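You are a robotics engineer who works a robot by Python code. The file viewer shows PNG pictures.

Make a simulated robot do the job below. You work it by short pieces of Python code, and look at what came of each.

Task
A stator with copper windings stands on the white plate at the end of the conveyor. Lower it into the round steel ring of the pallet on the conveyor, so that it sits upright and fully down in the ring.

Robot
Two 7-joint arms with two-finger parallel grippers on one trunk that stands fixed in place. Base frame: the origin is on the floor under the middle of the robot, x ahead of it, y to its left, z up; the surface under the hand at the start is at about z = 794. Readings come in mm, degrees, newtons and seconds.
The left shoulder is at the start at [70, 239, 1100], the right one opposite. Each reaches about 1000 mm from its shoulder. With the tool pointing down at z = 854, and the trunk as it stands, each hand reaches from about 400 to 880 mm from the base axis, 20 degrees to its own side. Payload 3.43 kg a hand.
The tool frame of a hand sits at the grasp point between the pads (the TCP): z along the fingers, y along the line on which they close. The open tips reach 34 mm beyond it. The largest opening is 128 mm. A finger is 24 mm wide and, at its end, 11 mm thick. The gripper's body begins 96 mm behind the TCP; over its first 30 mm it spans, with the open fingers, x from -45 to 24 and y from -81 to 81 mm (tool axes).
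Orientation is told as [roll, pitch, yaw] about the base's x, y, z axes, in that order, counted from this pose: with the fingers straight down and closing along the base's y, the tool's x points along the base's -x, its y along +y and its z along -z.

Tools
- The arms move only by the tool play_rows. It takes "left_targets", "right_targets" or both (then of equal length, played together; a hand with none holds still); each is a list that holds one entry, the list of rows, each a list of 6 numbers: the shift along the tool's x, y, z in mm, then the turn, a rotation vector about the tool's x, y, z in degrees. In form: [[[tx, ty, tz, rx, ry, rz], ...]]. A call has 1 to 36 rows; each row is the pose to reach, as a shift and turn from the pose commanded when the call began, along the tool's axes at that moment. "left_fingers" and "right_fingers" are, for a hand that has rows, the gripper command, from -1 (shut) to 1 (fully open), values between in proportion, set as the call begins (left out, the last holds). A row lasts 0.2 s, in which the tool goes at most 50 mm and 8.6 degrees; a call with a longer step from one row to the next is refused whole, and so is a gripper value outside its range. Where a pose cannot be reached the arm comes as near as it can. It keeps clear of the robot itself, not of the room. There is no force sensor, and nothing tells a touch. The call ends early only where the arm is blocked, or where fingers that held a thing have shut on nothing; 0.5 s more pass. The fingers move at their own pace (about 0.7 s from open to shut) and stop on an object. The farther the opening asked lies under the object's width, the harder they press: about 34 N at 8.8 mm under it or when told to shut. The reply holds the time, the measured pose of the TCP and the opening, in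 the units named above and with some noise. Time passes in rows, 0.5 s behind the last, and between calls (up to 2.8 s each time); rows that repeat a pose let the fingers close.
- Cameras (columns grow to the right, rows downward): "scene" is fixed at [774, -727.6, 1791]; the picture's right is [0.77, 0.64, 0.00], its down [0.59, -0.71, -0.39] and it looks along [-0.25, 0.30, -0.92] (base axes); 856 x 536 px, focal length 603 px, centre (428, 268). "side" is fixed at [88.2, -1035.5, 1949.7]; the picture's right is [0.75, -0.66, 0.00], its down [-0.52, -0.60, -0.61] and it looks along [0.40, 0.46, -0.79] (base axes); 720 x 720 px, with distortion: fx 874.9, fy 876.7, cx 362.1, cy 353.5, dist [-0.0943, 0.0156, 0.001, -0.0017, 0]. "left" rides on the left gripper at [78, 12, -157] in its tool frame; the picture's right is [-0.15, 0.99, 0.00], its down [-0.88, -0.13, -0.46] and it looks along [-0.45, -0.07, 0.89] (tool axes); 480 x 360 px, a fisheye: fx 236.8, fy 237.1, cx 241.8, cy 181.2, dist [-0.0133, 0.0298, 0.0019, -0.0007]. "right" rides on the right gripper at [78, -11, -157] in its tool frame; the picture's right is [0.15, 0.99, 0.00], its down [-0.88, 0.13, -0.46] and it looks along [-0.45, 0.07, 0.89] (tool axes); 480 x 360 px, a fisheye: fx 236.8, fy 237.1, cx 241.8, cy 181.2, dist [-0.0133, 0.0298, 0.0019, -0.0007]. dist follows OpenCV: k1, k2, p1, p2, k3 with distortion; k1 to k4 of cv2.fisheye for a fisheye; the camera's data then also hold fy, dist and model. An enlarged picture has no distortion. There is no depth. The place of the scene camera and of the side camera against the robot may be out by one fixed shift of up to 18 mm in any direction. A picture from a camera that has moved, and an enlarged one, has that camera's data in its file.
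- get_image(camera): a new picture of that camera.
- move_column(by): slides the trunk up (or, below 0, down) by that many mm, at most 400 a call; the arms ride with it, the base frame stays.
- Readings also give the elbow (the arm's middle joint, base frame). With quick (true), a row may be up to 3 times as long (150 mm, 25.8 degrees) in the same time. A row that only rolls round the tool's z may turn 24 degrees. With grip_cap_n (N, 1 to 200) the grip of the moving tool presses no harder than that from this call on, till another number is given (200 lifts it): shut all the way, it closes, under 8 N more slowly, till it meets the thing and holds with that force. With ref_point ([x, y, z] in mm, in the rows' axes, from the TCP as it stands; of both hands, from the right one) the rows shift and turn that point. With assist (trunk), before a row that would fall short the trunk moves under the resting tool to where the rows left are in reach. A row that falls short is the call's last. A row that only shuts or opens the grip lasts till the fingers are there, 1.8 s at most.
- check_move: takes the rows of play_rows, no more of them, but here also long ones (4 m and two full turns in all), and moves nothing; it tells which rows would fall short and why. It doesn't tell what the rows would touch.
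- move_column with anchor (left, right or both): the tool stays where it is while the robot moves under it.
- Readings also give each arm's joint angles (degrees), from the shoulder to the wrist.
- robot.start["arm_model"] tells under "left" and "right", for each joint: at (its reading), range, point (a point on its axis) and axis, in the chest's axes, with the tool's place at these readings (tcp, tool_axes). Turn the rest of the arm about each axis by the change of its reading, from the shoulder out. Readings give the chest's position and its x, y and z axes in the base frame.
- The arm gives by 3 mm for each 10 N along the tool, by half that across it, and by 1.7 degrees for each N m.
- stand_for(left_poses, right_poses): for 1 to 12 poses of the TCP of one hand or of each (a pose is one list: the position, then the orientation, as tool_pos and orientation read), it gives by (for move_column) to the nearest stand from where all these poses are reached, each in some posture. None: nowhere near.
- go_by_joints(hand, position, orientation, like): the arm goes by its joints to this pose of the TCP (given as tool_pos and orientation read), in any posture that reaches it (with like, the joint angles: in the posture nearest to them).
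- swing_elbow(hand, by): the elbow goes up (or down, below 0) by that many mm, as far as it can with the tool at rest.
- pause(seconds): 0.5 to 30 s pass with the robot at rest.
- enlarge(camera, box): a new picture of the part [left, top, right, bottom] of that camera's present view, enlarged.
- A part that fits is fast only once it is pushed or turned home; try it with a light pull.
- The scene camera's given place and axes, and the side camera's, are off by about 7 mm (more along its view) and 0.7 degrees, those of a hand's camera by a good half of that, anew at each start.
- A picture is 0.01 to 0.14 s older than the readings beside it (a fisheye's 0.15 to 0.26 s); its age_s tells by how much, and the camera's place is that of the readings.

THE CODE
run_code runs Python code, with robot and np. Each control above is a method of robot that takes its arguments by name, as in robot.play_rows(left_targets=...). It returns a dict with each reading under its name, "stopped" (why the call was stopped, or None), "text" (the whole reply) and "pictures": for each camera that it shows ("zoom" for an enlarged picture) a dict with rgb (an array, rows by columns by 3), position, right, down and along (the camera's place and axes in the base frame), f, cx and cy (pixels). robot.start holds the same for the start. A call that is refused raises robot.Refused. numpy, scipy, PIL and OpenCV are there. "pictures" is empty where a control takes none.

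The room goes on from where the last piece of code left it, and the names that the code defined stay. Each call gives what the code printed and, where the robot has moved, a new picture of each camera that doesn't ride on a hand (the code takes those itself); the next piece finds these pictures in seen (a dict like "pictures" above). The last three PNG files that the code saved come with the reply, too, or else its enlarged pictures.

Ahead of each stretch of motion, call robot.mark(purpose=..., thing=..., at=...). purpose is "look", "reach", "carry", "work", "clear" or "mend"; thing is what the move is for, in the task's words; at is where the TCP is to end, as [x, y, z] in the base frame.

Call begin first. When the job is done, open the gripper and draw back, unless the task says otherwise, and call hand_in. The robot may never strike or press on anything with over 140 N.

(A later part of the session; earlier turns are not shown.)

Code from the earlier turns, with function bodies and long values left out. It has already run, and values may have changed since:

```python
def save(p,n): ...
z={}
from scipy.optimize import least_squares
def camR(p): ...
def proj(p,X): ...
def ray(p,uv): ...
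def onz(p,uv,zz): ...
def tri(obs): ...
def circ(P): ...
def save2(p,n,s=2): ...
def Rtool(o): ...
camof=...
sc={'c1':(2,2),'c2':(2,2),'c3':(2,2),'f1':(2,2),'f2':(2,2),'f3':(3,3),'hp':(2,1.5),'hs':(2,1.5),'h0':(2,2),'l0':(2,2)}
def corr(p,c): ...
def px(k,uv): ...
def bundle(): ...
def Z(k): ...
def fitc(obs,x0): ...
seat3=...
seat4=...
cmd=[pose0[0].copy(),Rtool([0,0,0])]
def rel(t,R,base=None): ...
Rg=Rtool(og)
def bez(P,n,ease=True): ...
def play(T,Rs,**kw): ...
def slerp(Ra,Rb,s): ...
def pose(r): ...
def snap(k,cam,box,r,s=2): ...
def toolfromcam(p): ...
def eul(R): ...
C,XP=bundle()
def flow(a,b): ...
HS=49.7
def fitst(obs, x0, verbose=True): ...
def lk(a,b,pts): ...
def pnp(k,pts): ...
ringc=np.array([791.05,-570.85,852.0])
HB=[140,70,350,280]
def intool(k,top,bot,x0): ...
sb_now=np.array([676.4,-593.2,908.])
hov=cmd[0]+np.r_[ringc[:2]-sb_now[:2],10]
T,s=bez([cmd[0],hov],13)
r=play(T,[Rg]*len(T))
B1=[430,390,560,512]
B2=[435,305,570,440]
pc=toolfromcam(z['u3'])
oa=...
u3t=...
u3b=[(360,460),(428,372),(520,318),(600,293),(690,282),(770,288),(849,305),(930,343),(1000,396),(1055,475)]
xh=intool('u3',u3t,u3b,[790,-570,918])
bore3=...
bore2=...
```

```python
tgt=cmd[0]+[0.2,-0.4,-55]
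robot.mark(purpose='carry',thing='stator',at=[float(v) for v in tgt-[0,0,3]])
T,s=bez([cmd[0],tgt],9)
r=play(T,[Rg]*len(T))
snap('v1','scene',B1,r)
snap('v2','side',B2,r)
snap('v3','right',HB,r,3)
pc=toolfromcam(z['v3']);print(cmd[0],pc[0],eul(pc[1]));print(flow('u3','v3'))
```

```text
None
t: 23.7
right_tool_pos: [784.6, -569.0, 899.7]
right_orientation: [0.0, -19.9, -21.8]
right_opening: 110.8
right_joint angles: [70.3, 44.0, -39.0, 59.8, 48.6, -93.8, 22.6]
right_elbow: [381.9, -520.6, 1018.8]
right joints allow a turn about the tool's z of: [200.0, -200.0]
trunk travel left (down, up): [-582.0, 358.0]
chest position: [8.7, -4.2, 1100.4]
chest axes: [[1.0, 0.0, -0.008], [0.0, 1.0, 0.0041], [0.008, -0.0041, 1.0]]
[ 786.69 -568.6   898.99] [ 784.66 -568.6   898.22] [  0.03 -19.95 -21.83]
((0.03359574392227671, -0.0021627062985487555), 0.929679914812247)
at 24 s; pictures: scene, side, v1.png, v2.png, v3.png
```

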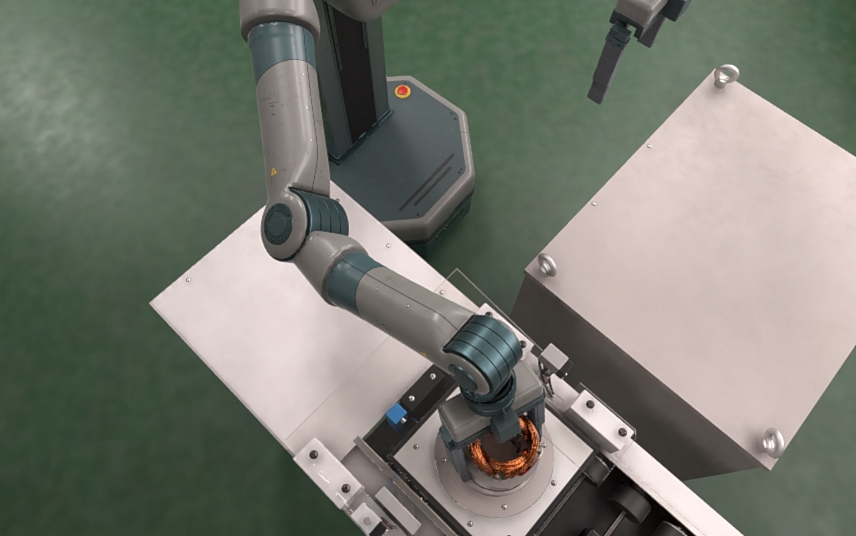

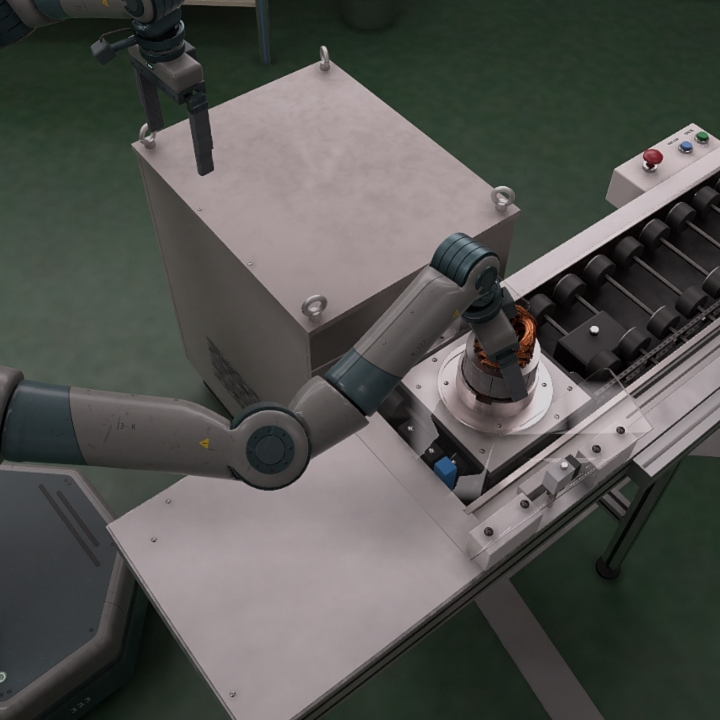

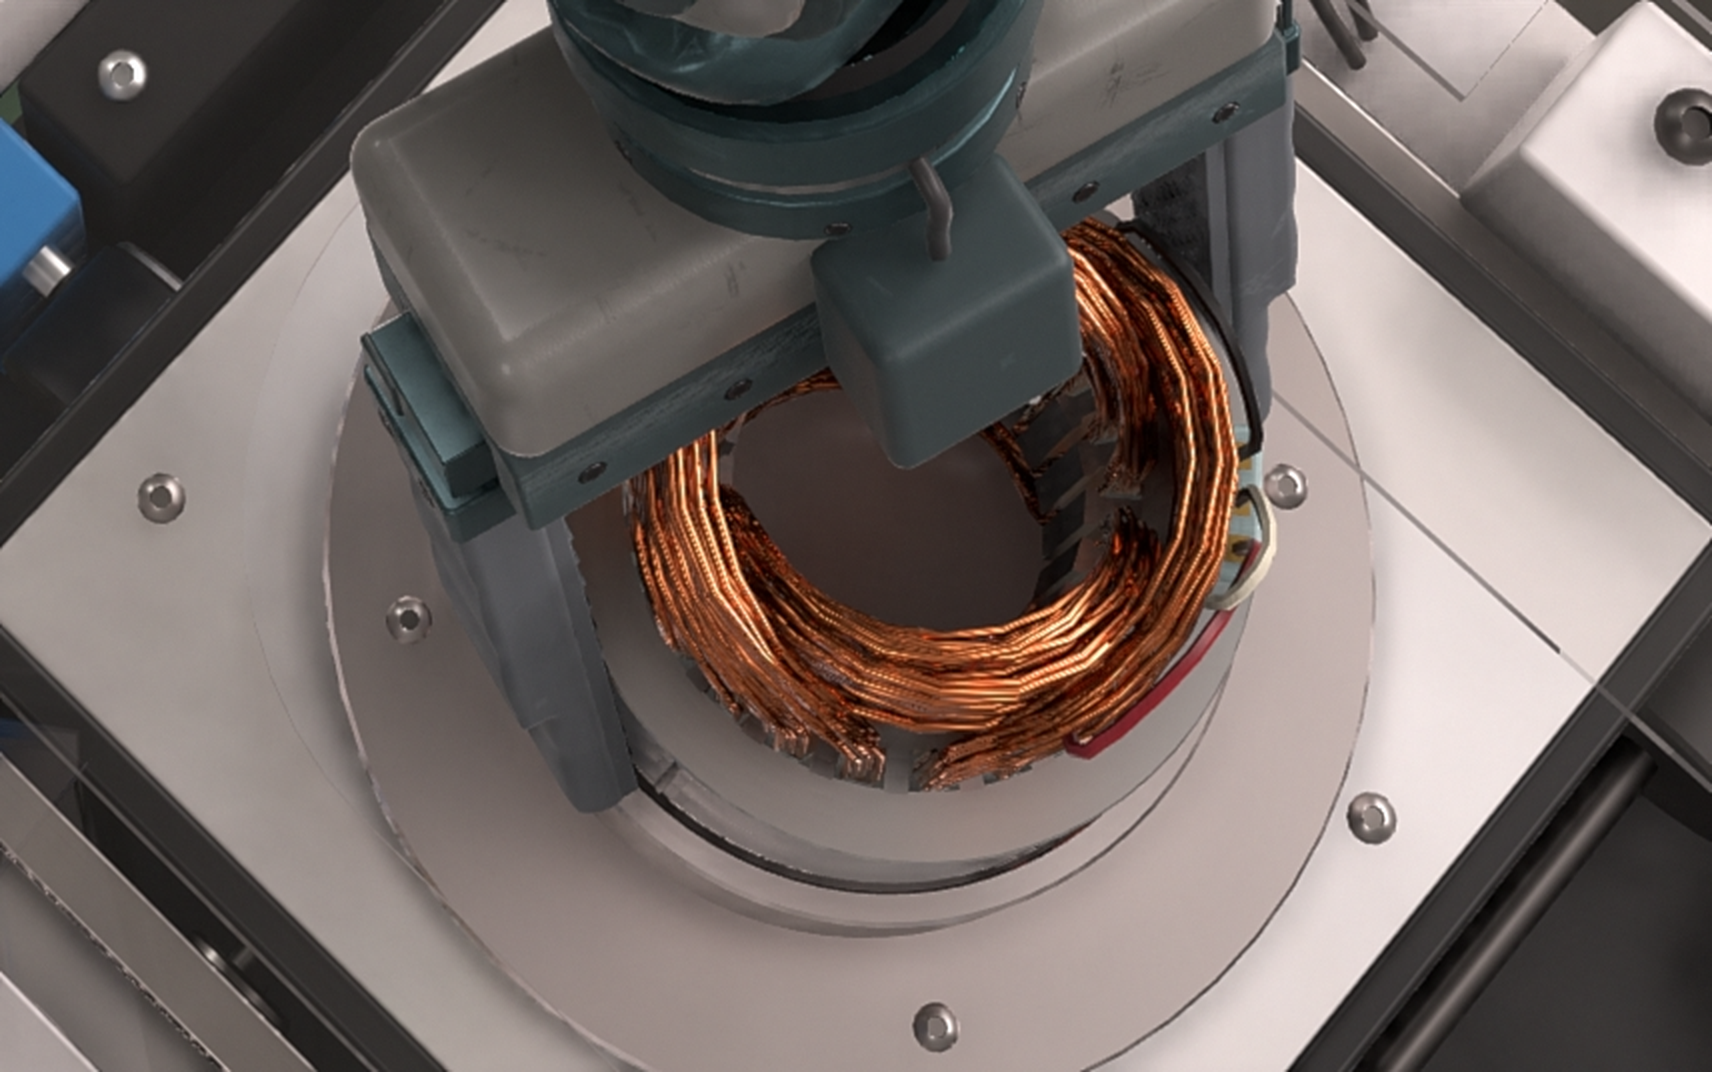

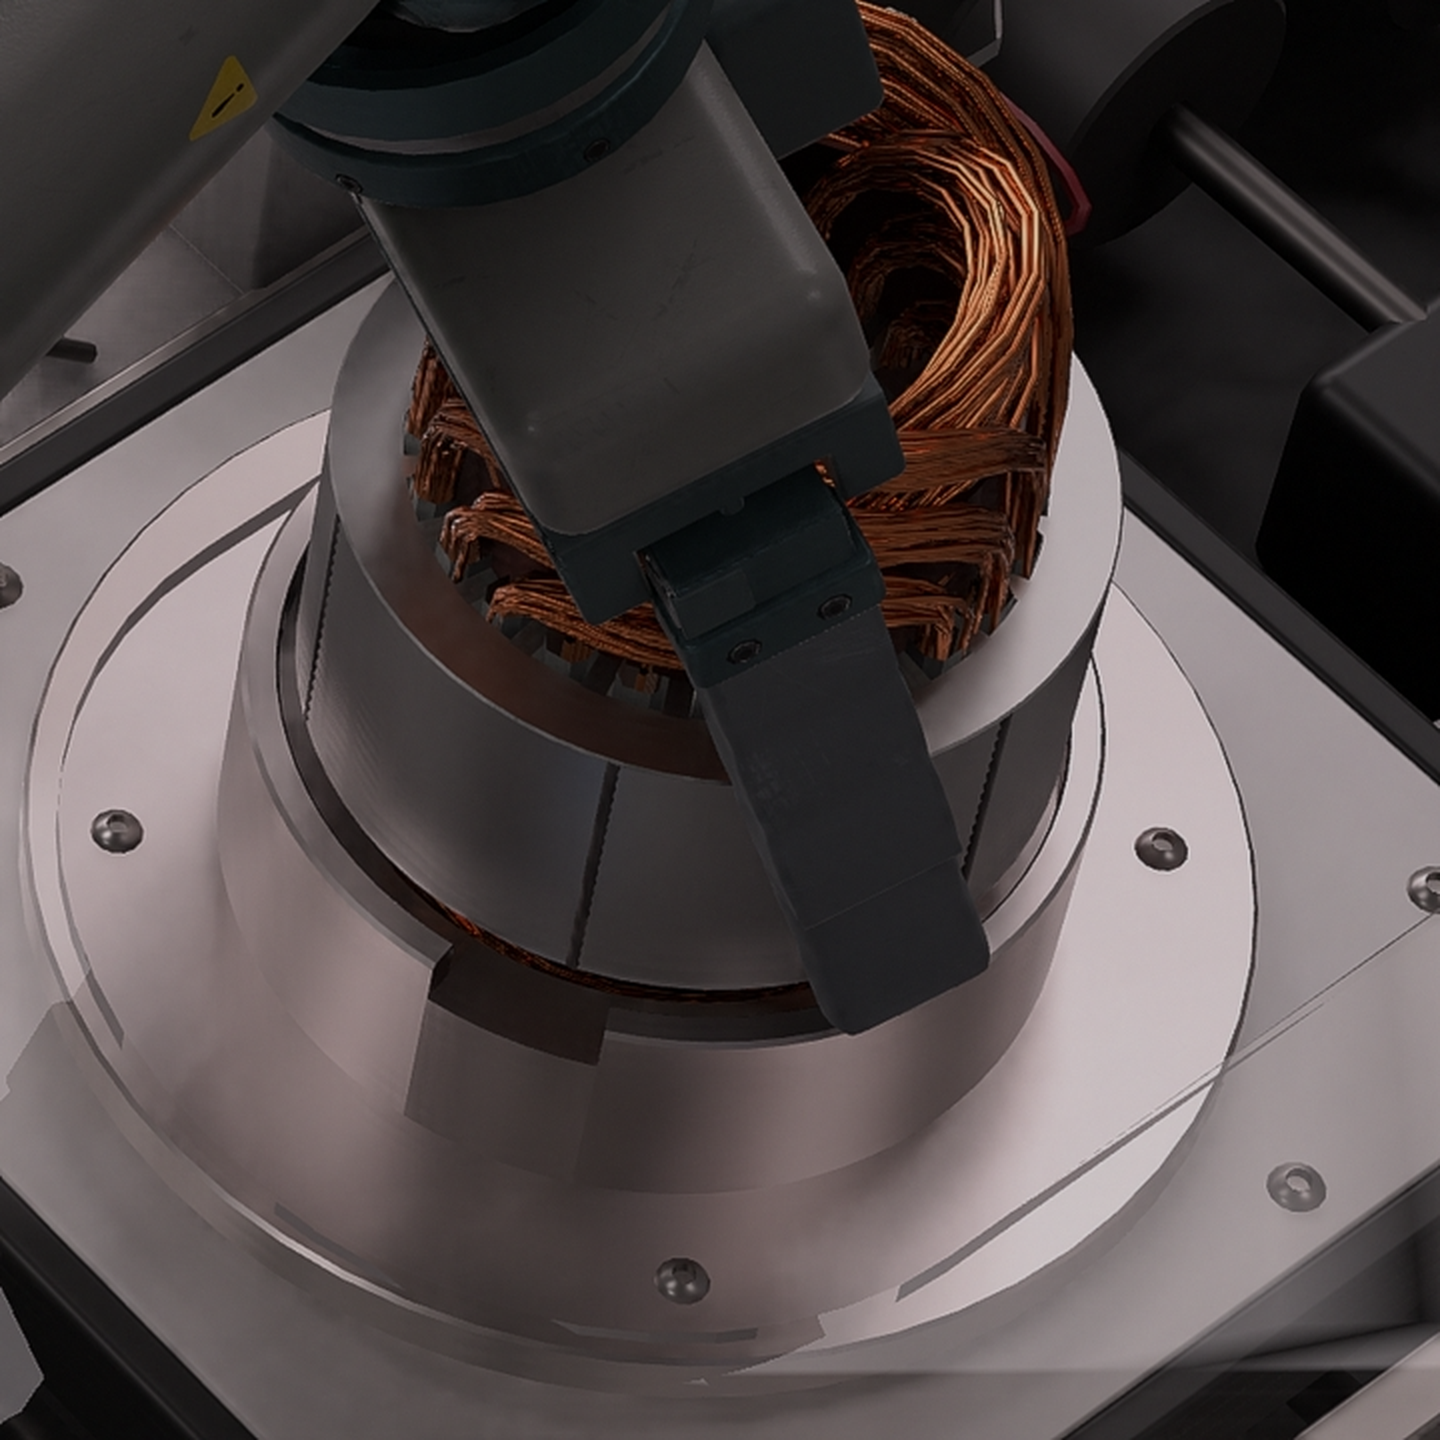

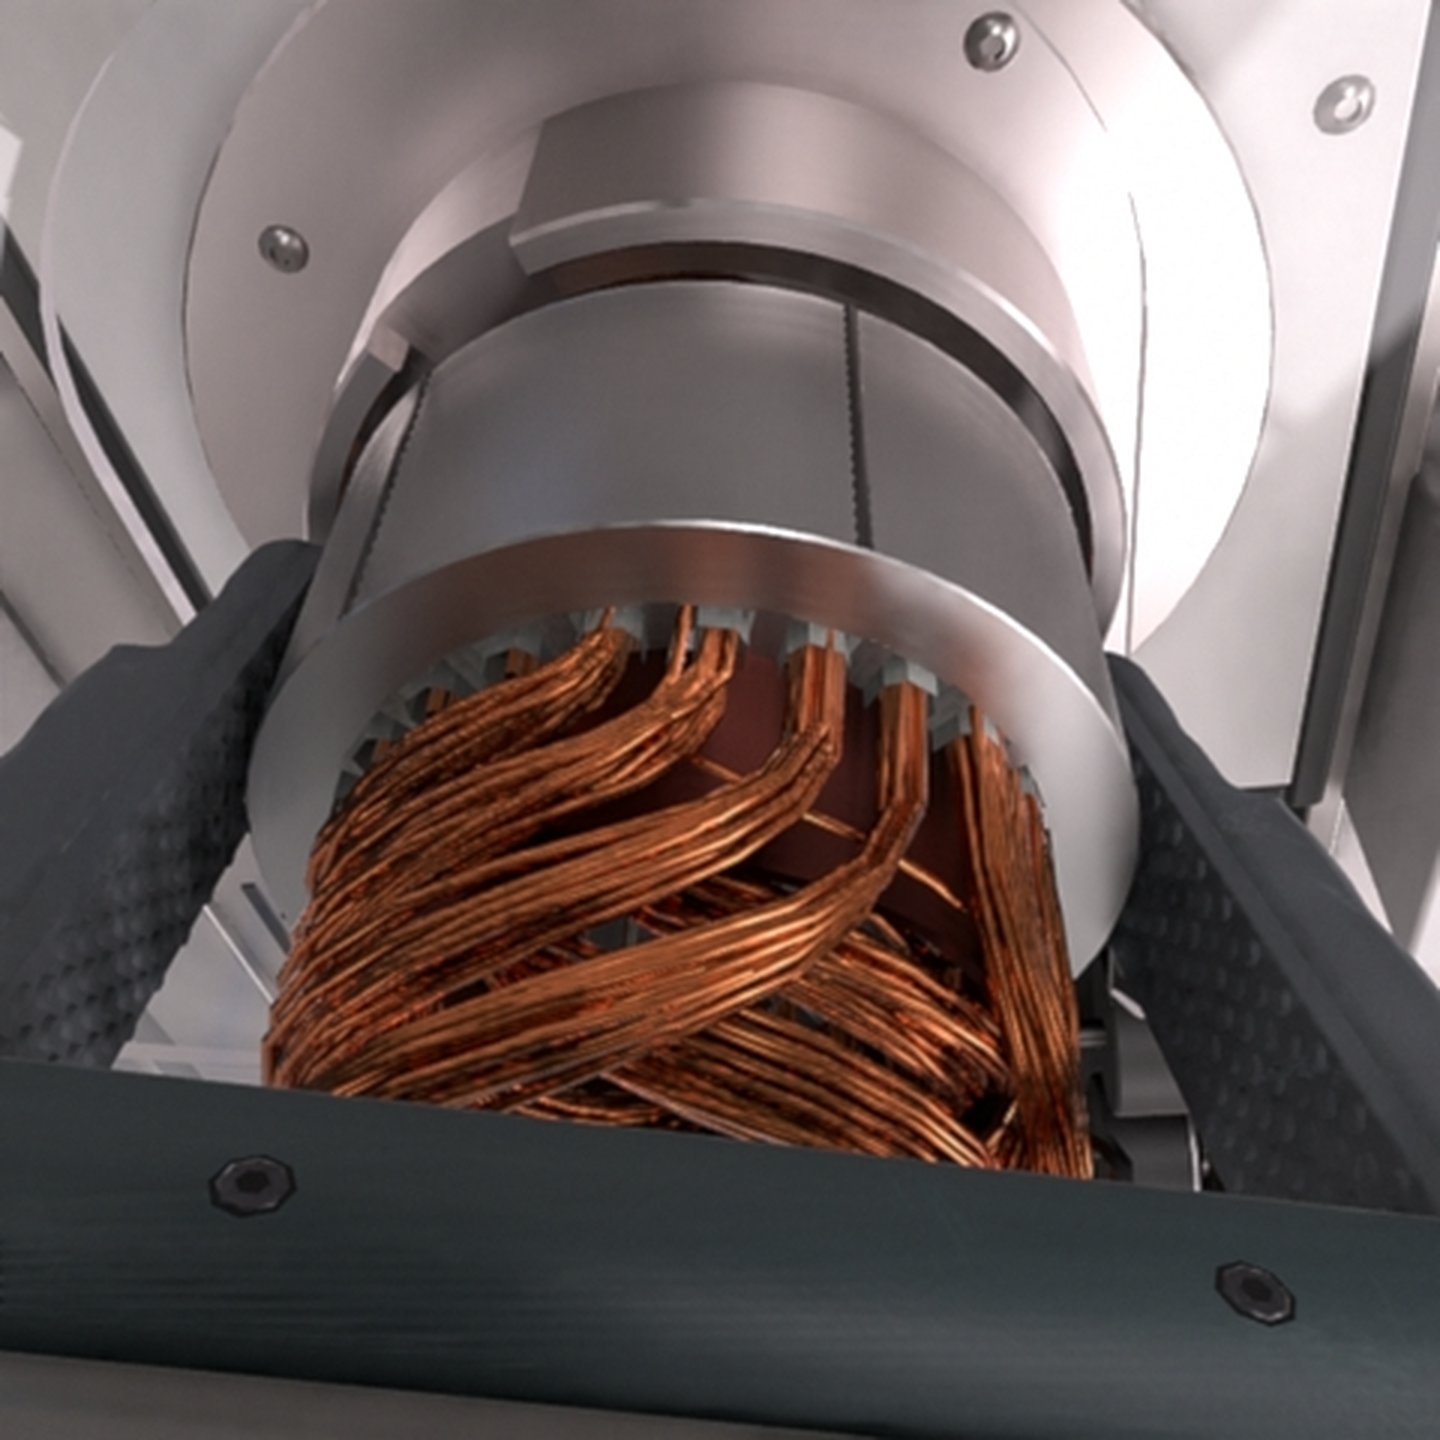

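```python
oa=[('v1',HS,[(615,682),(676,762),(740,813),(830,851),(920,862),(1010,852),(1100,816),(1180,747),(1238,650)]),
('v1',0,[(660,792),(720,838),(800,873),(880,885),(960,878)]),
('v2',HS,[(393,277),(350,345),(329,430),(337,515),(382,612),(480,702),(614,764),(720,784),(935,752),(1006,716),(1082,638),(1122,505),(1110,428),(1078,362)]),
('v2',0,[(305,722),(338,792),(395,862),(480,927),(571,965),(680,986),(800,984),(1000,876),(1045,812)])]
xs=fitst(oa,[790,-570,864])
xh=intool('v3',u3t,u3b,[790,-570,864])
def cfix(k,uv,zz,rr):
    P=onz(Z(k),px(k,uv),zz)[:,:2];s=least_squares(lambda c:np.linalg.norm(P-c,axis=1)-rr,[790,-570]);return s.x,np.std(s.fun)
rin=[(347,470),(362,420),(397,372),(530,274),(600,251),(700,240),(800,251),(890,281),(970,329),(1040,402),(1080,475),(1092,550)]
for zz in(859,860,861,862): print(zz,cfix('v3',rin,zz,58.08))
print('side',cfix('v2',[(305,555),(281,620),(276,680),(293,757),(340,840),(400,907),(450,942),(612,1022),(700,1027),(1000,905),(1050,830)],860.1,58.08))
print('scene',cfix('v1',[(640,787),(700,835),(780,875),(870,893),(960,887),(1040,856)],860.1,58.08))
sh=np.array([16.4,-0.9,0])
pp=pnp('v3',[(XP['P']+sh,(283,248)),(XP['Q']+sh,(992,41)),(XP['O']+sh,(1344,103))]);print(pp[0]+[4.58,-1.79,-33.8])
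```

```text
bottom [ 791.59 -571.15  864.21] tilt deg [-0.77  0.55] rms 0.24911830184527853
bottom [ 789.23 -570.35  864.41] tilt deg [-0.3   0.37] rms 0.15673773175271602
  rel to tcp [  4.58  -1.76 -33.81] tool [ 6.93  0.05 33.46]
859 (array([ 788.59, -569.71]), np.float64(0.24033436373885478))
860 (array([ 788.2, -569.6]), np.float64(0.32336860264974027))
861 (array([ 787.82, -569.49]), np.float64(0.4175789637392752))
862 (array([ 787.44, -569.39]), np.float64(0.5161929323409805))
side (array([ 790.19, -571.49]), np.float64(0.7151543733428107))
scene (array([ 791.01, -570.52]), np.float64(0.09497739822724255))
[-0.81  3.06 -0.22  0.1  -0.04 -0.04] [ 0.04 -0.02 -0.32  0.03  0.28  0.07]
tool [ 786.61 -569.65  900.86] [  0.1  -20.04 -21.85]
[ 791.19 -571.44  867.06]
at 24 s; pictures: none, as the robot has not moved
```

```python
tgt=cmd[0]+[-0.6,0.5,-3.0]
robot.mark(purpose='carry',thing='stator',at=[float(v) for v in tgt])
T,s=bez([cmd[0],tgt],2)
r=play(T,[Rg]*len(T))
def hand(k):
    z[k]=robot.enlarge(camera='right',box=HB)['pictures']['zoom'];camof[k]='right';sc[k]=(3,3)
    f=flow('v3',k);print(k,toolfromcam(z[k])[0],f);return f
hand('w0')
for cap in(26,20,15,10):
    r=play([cmd[0]],[Rg],right_fingers=-1,grip_cap_n=cap)
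    f=hand('w%d'%cap)
    if r['stopped'] or abs(f[0][1])>4 or f[1]<0.3: break
snap('w1','scene',B1,r)
snap('w2','side',B2,r)
snap('w3','right',HB,r,3)
```

```text
None
t: 24.5
right_tool_pos: [783.8, -567.4, 896.1]
right_orientation: [0.0, -20.0, -21.8]
right_opening: 110.8
right_joint angles: [69.8, 44.1, -39.0, 60.4, 48.6, -93.6, 22.8]
right_elbow: [380.1, -524.2, 1015.8]
right joints allow a turn about the tool's z of: [200.0, -200.0]
trunk travel left (down, up): [-582.0, 358.0]
chest position: [8.6, -4.2, 1100.4]
chest axes: [[1.0, 0.0, -0.0079], [0.0, 1.0, 0.0041], [0.0079, -0.0041, 1.0]]
w0 [ 784.16 -567.31  894.23] ((-0.03882325203223047, -0.02075985309423345), 0.9755316622555256)
None
t: 24.7
right_tool_pos: [783.7, -567.4, 896.1]
right_orientation: [0.0, -20.0, -21.9]
right_opening: 110.8
right_joint angles: [69.9, 44.1, -38.9, 60.2, 48.6, -93.6, 22.8]
right_elbow: [380.1, -524.2, 1015.8]
right joints allow a turn about the tool's z of: [200.0, -200.0]
trunk travel left (down, up): [-582.0, 358.0]
chest position: [8.5, -4.0, 1100.4]
chest axes: [[1.0, 0.0, -0.0078], [0.0, 1.0, 0.0039], [0.0078, -0.0039, 1.0]]
w26 [ 784.04 -567.28  894.19] ((-0.09279822630327317, -0.10127680886949975), 0.9442179063955943)
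None
t: 25.7
right_tool_pos: [783.2, -569.3, 901.6]
right_orientation: [0.1, -20.2, -21.8]
right_opening: 110.8
right_joint angles: [70.1, 44.0, -38.8, 60.1, 48.4, -93.8, 22.7]
right_elbow: [382.7, -522.3, 1015.7]
right joints allow a turn about the tool's z of: [200.0, -200.0]
trunk travel left (down, up): [-582.0, 358.0]
chest position: [7.8, -3.7, 1101.3]
chest axes: [[1.0, -0.0002, -0.0065], [0.0002, 1.0, 0.0034], [0.0065, -0.0034, 1.0]]
w20 [ 784.5  -567.98  900.28] ((-0.3410960540327608, -6.7258461758850245), 0.7101939032475154)
at 26 s; pictures: scene, side, w1.png, w2.png, w3.png
```

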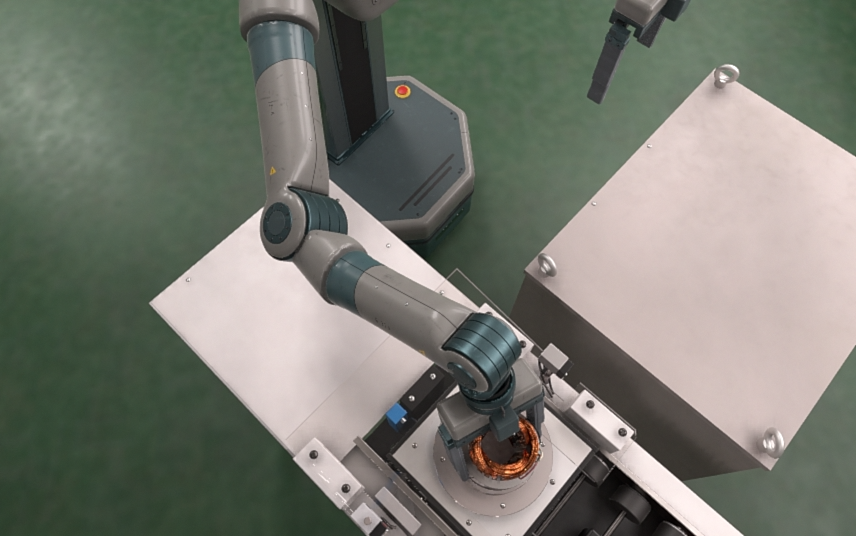

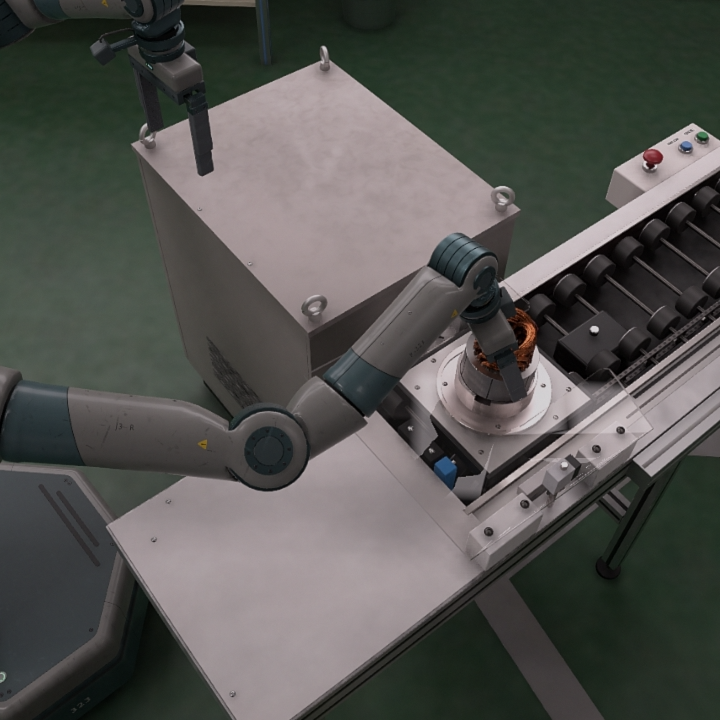

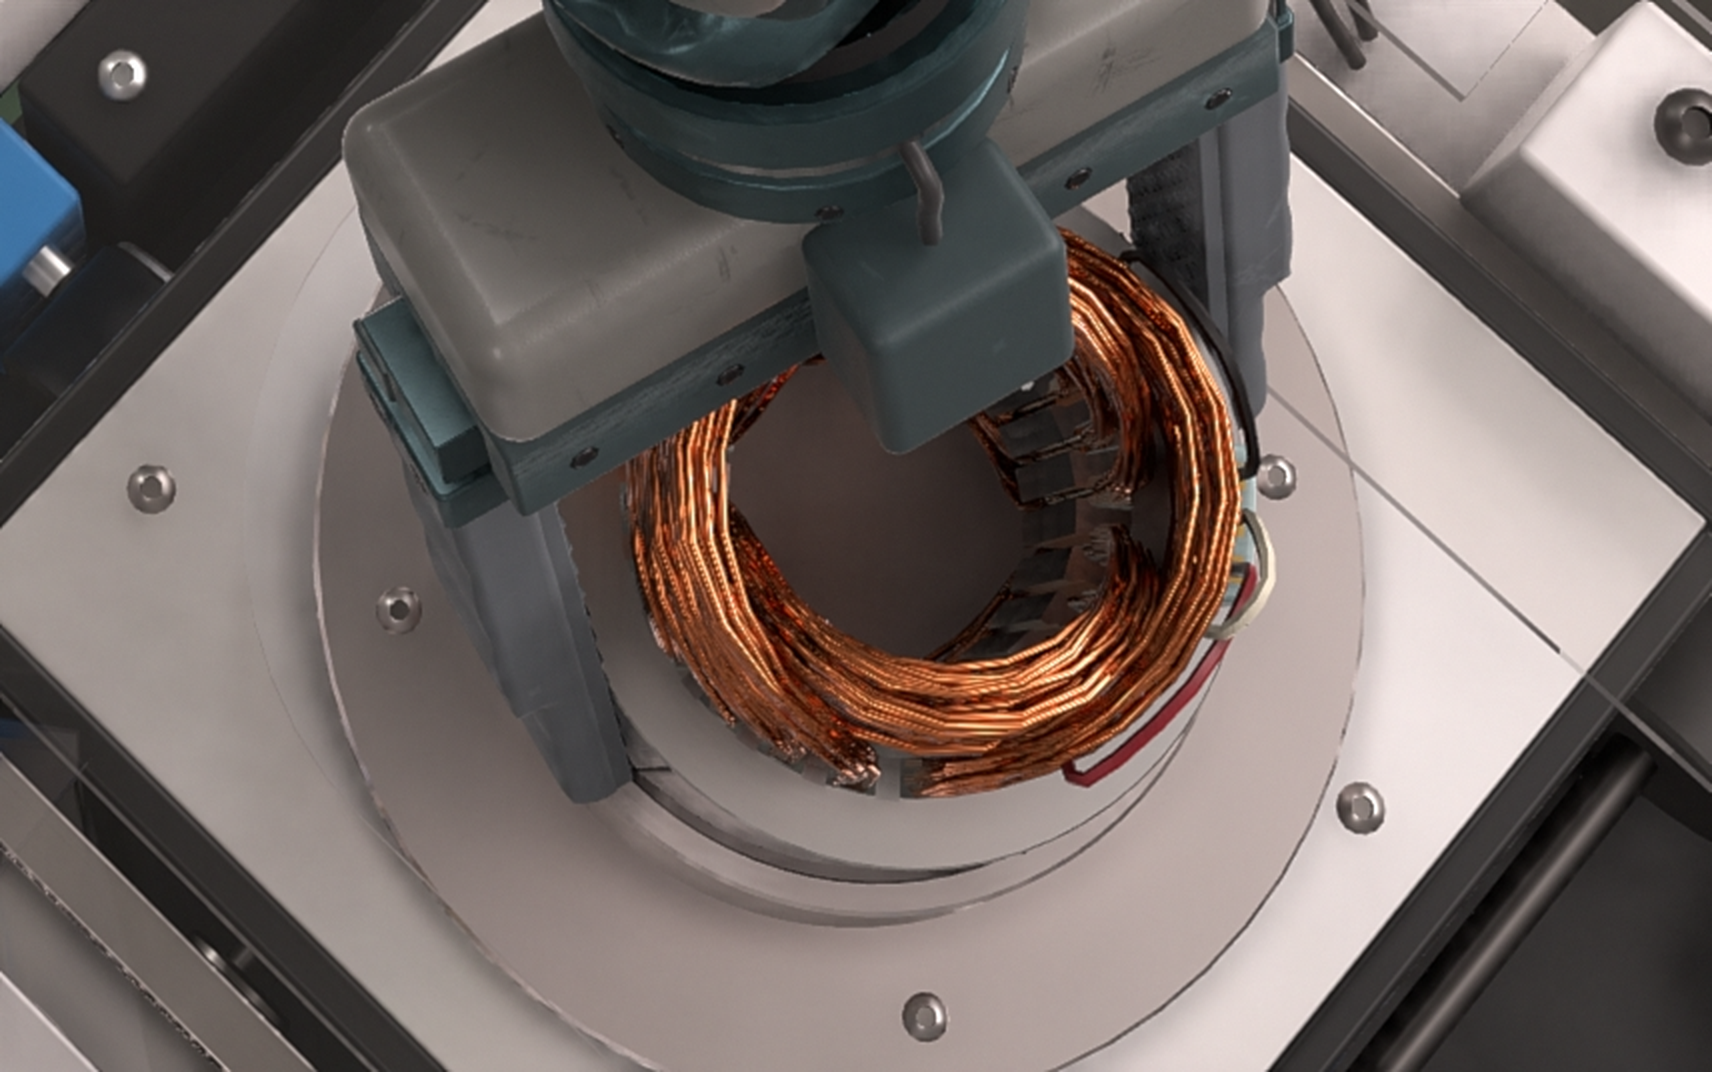

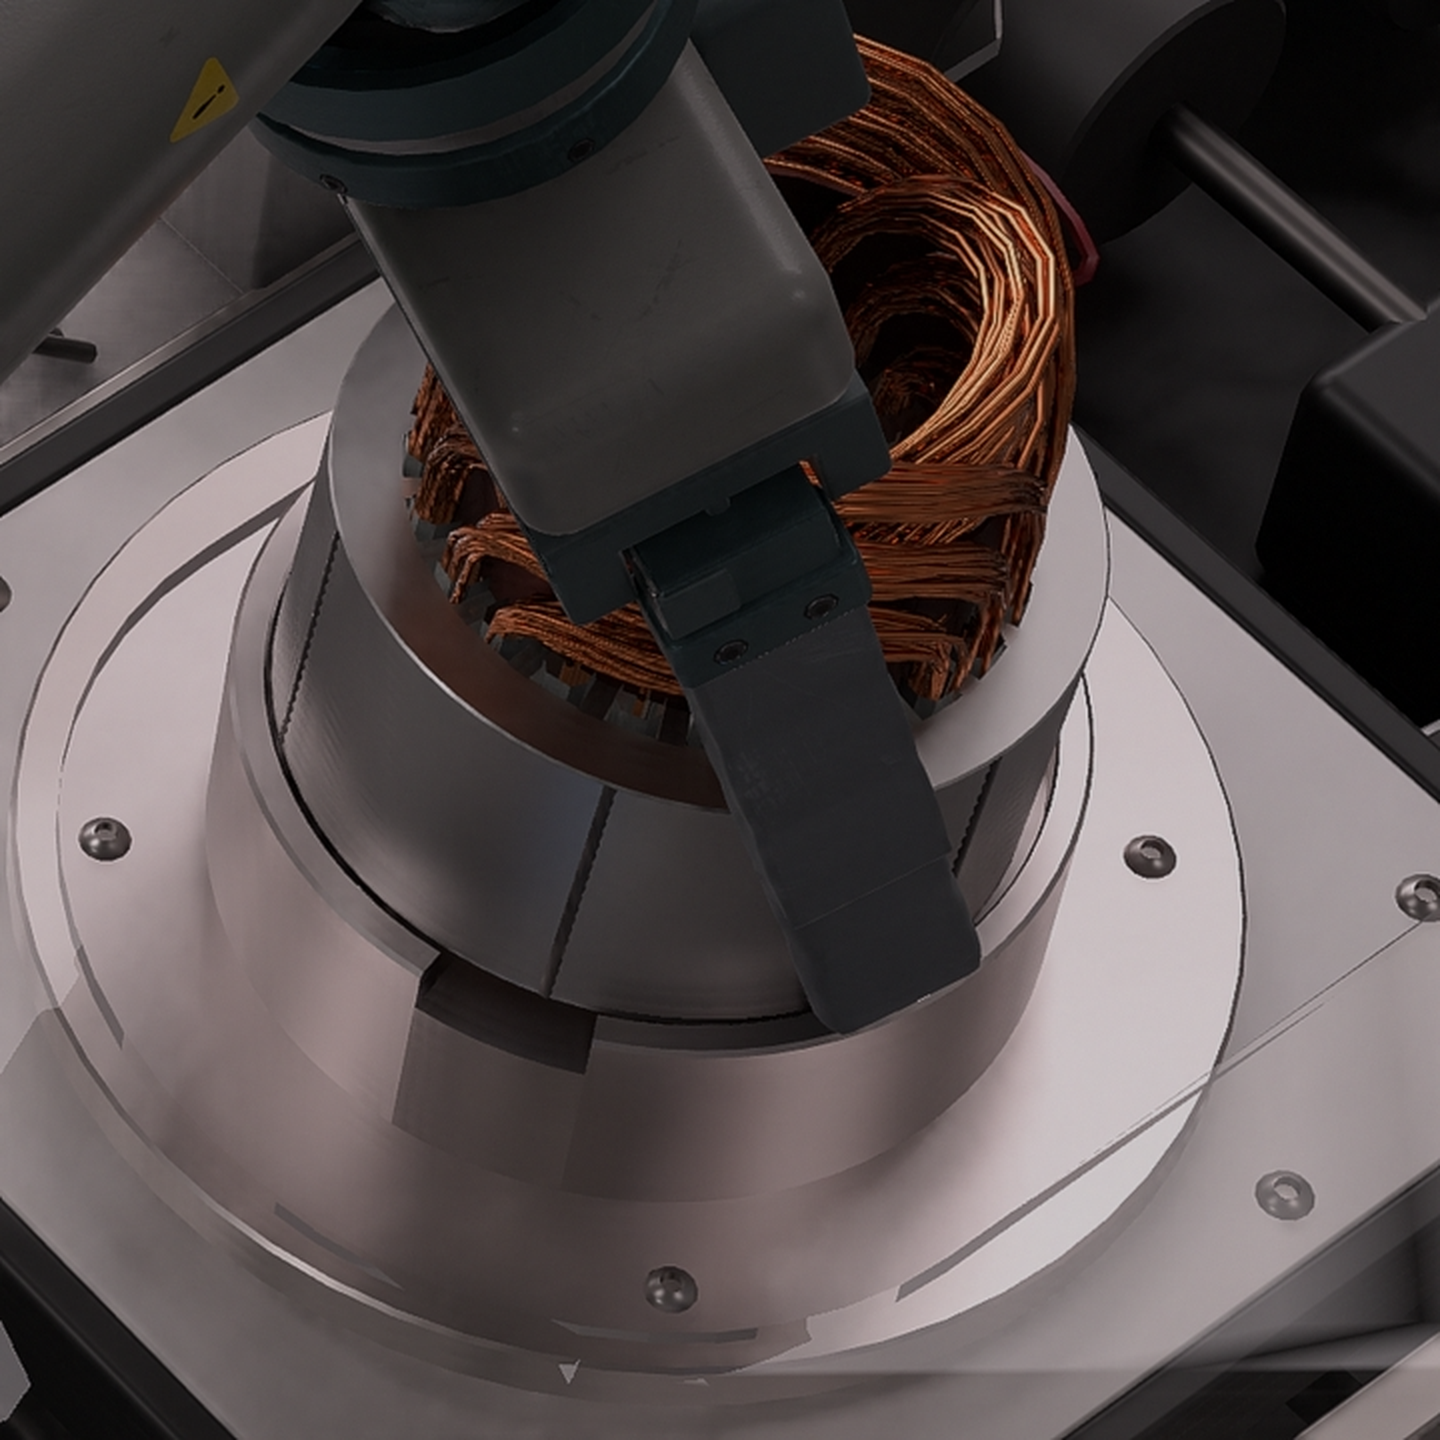

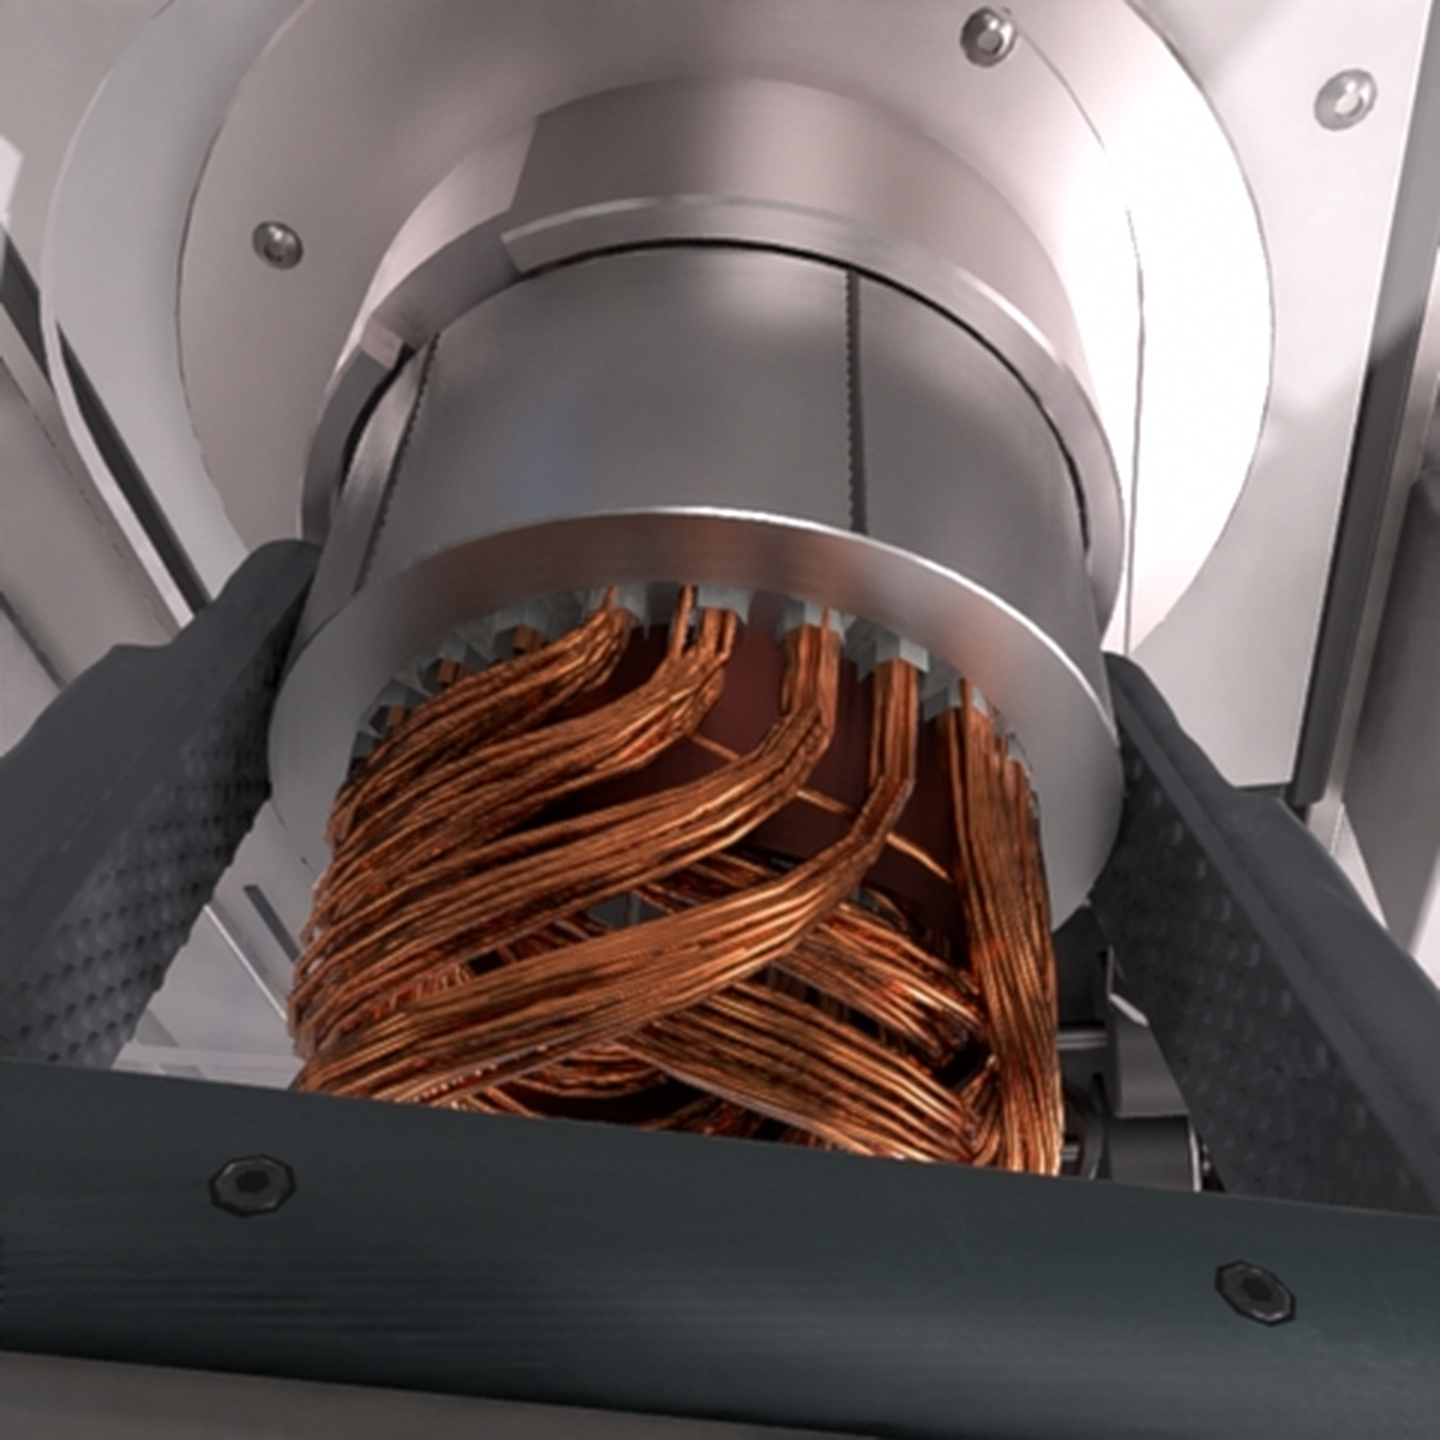

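```python
oa=[('w1',HS,[(610,690),(668,769),(730,818),(820,857),(910,869),(1025,853),(1100,815),(1170,750),(1218,675)]),
('w2',HS,[(393,302),(350,365),(329,450),(338,535),(382,635),(480,723),(609,789),(720,811),(940,787),(994,761),(1075,678),(1110,550),(1098,480),(1072,425)]),
('w2',0,[(282,748),(315,820),(380,897),(460,960),(547,997),(660,1016),(790,1011)])]
xs=fitst(oa,[790,-570,857])
w3t=[(310,872),(270,780),(277,700),(312,638),(360,592),(470,540),(580,515),(690,508),(790,516),(858,533),(970,583),(1065,660),(1120,765),(1110,850),(1060,925)]
w3b=[(436,334),(520,280),(600,256),(700,245),(780,252),(852,270),(930,305),(1000,355),(1050,425)]
xh=intool('w3',w3t,w3b,[790,-570,857])
for nm,a,b in[('P',(398,610),(671,1289)),('R',(924,1016),(1150,856))]:
    X,e=tri([(Z('w1'),px('w1',a)),(Z('w2'),px('w2',b))]);print(nm,X-XP[nm],e[0])
rin=[(340,470),(358,415),(392,366),(522,271),(600,248),(700,238),(800,249),(890,279),(970,325),(1040,398),(1080,475),(1089,545)]
for zz in(858,859,860,861): print(zz,cfix('w3',rin,zz,58.08))
snap('w4','right',[225,95,305,175],r,3)
snap('w5','left',[30,190,85,245],r,3)
```

```text
bottom [ 788.27 -569.86  855.89] tilt deg [ 3.26 -1.37] rms 0.41912486412189637
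bottom [ 786.58 -569.01  857.4 ] tilt deg [ 4.24 -1.07] rms 0.2560751181822362
  rel to tcp [  2.09  -1.03 -42.88] tool [12.66 -0.18 41.04]
P [14.19 -0.79 -0.51] 0.0007027303393586497
R [13.99 -0.85 -0.46] 0.011212509858617133
858 (array([ 789.03, -569.84]), np.float64(0.299217629918295))
859 (array([ 788.64, -569.72]), np.float64(0.19902389987526511))
860 (array([ 788.26, -569.61]), np.float64(0.12515179352796296))
861 (array([ 787.87, -569.5 ]), np.float64(0.1304012485055406))
at 26 s; pictures: w4.png, w5.png
```

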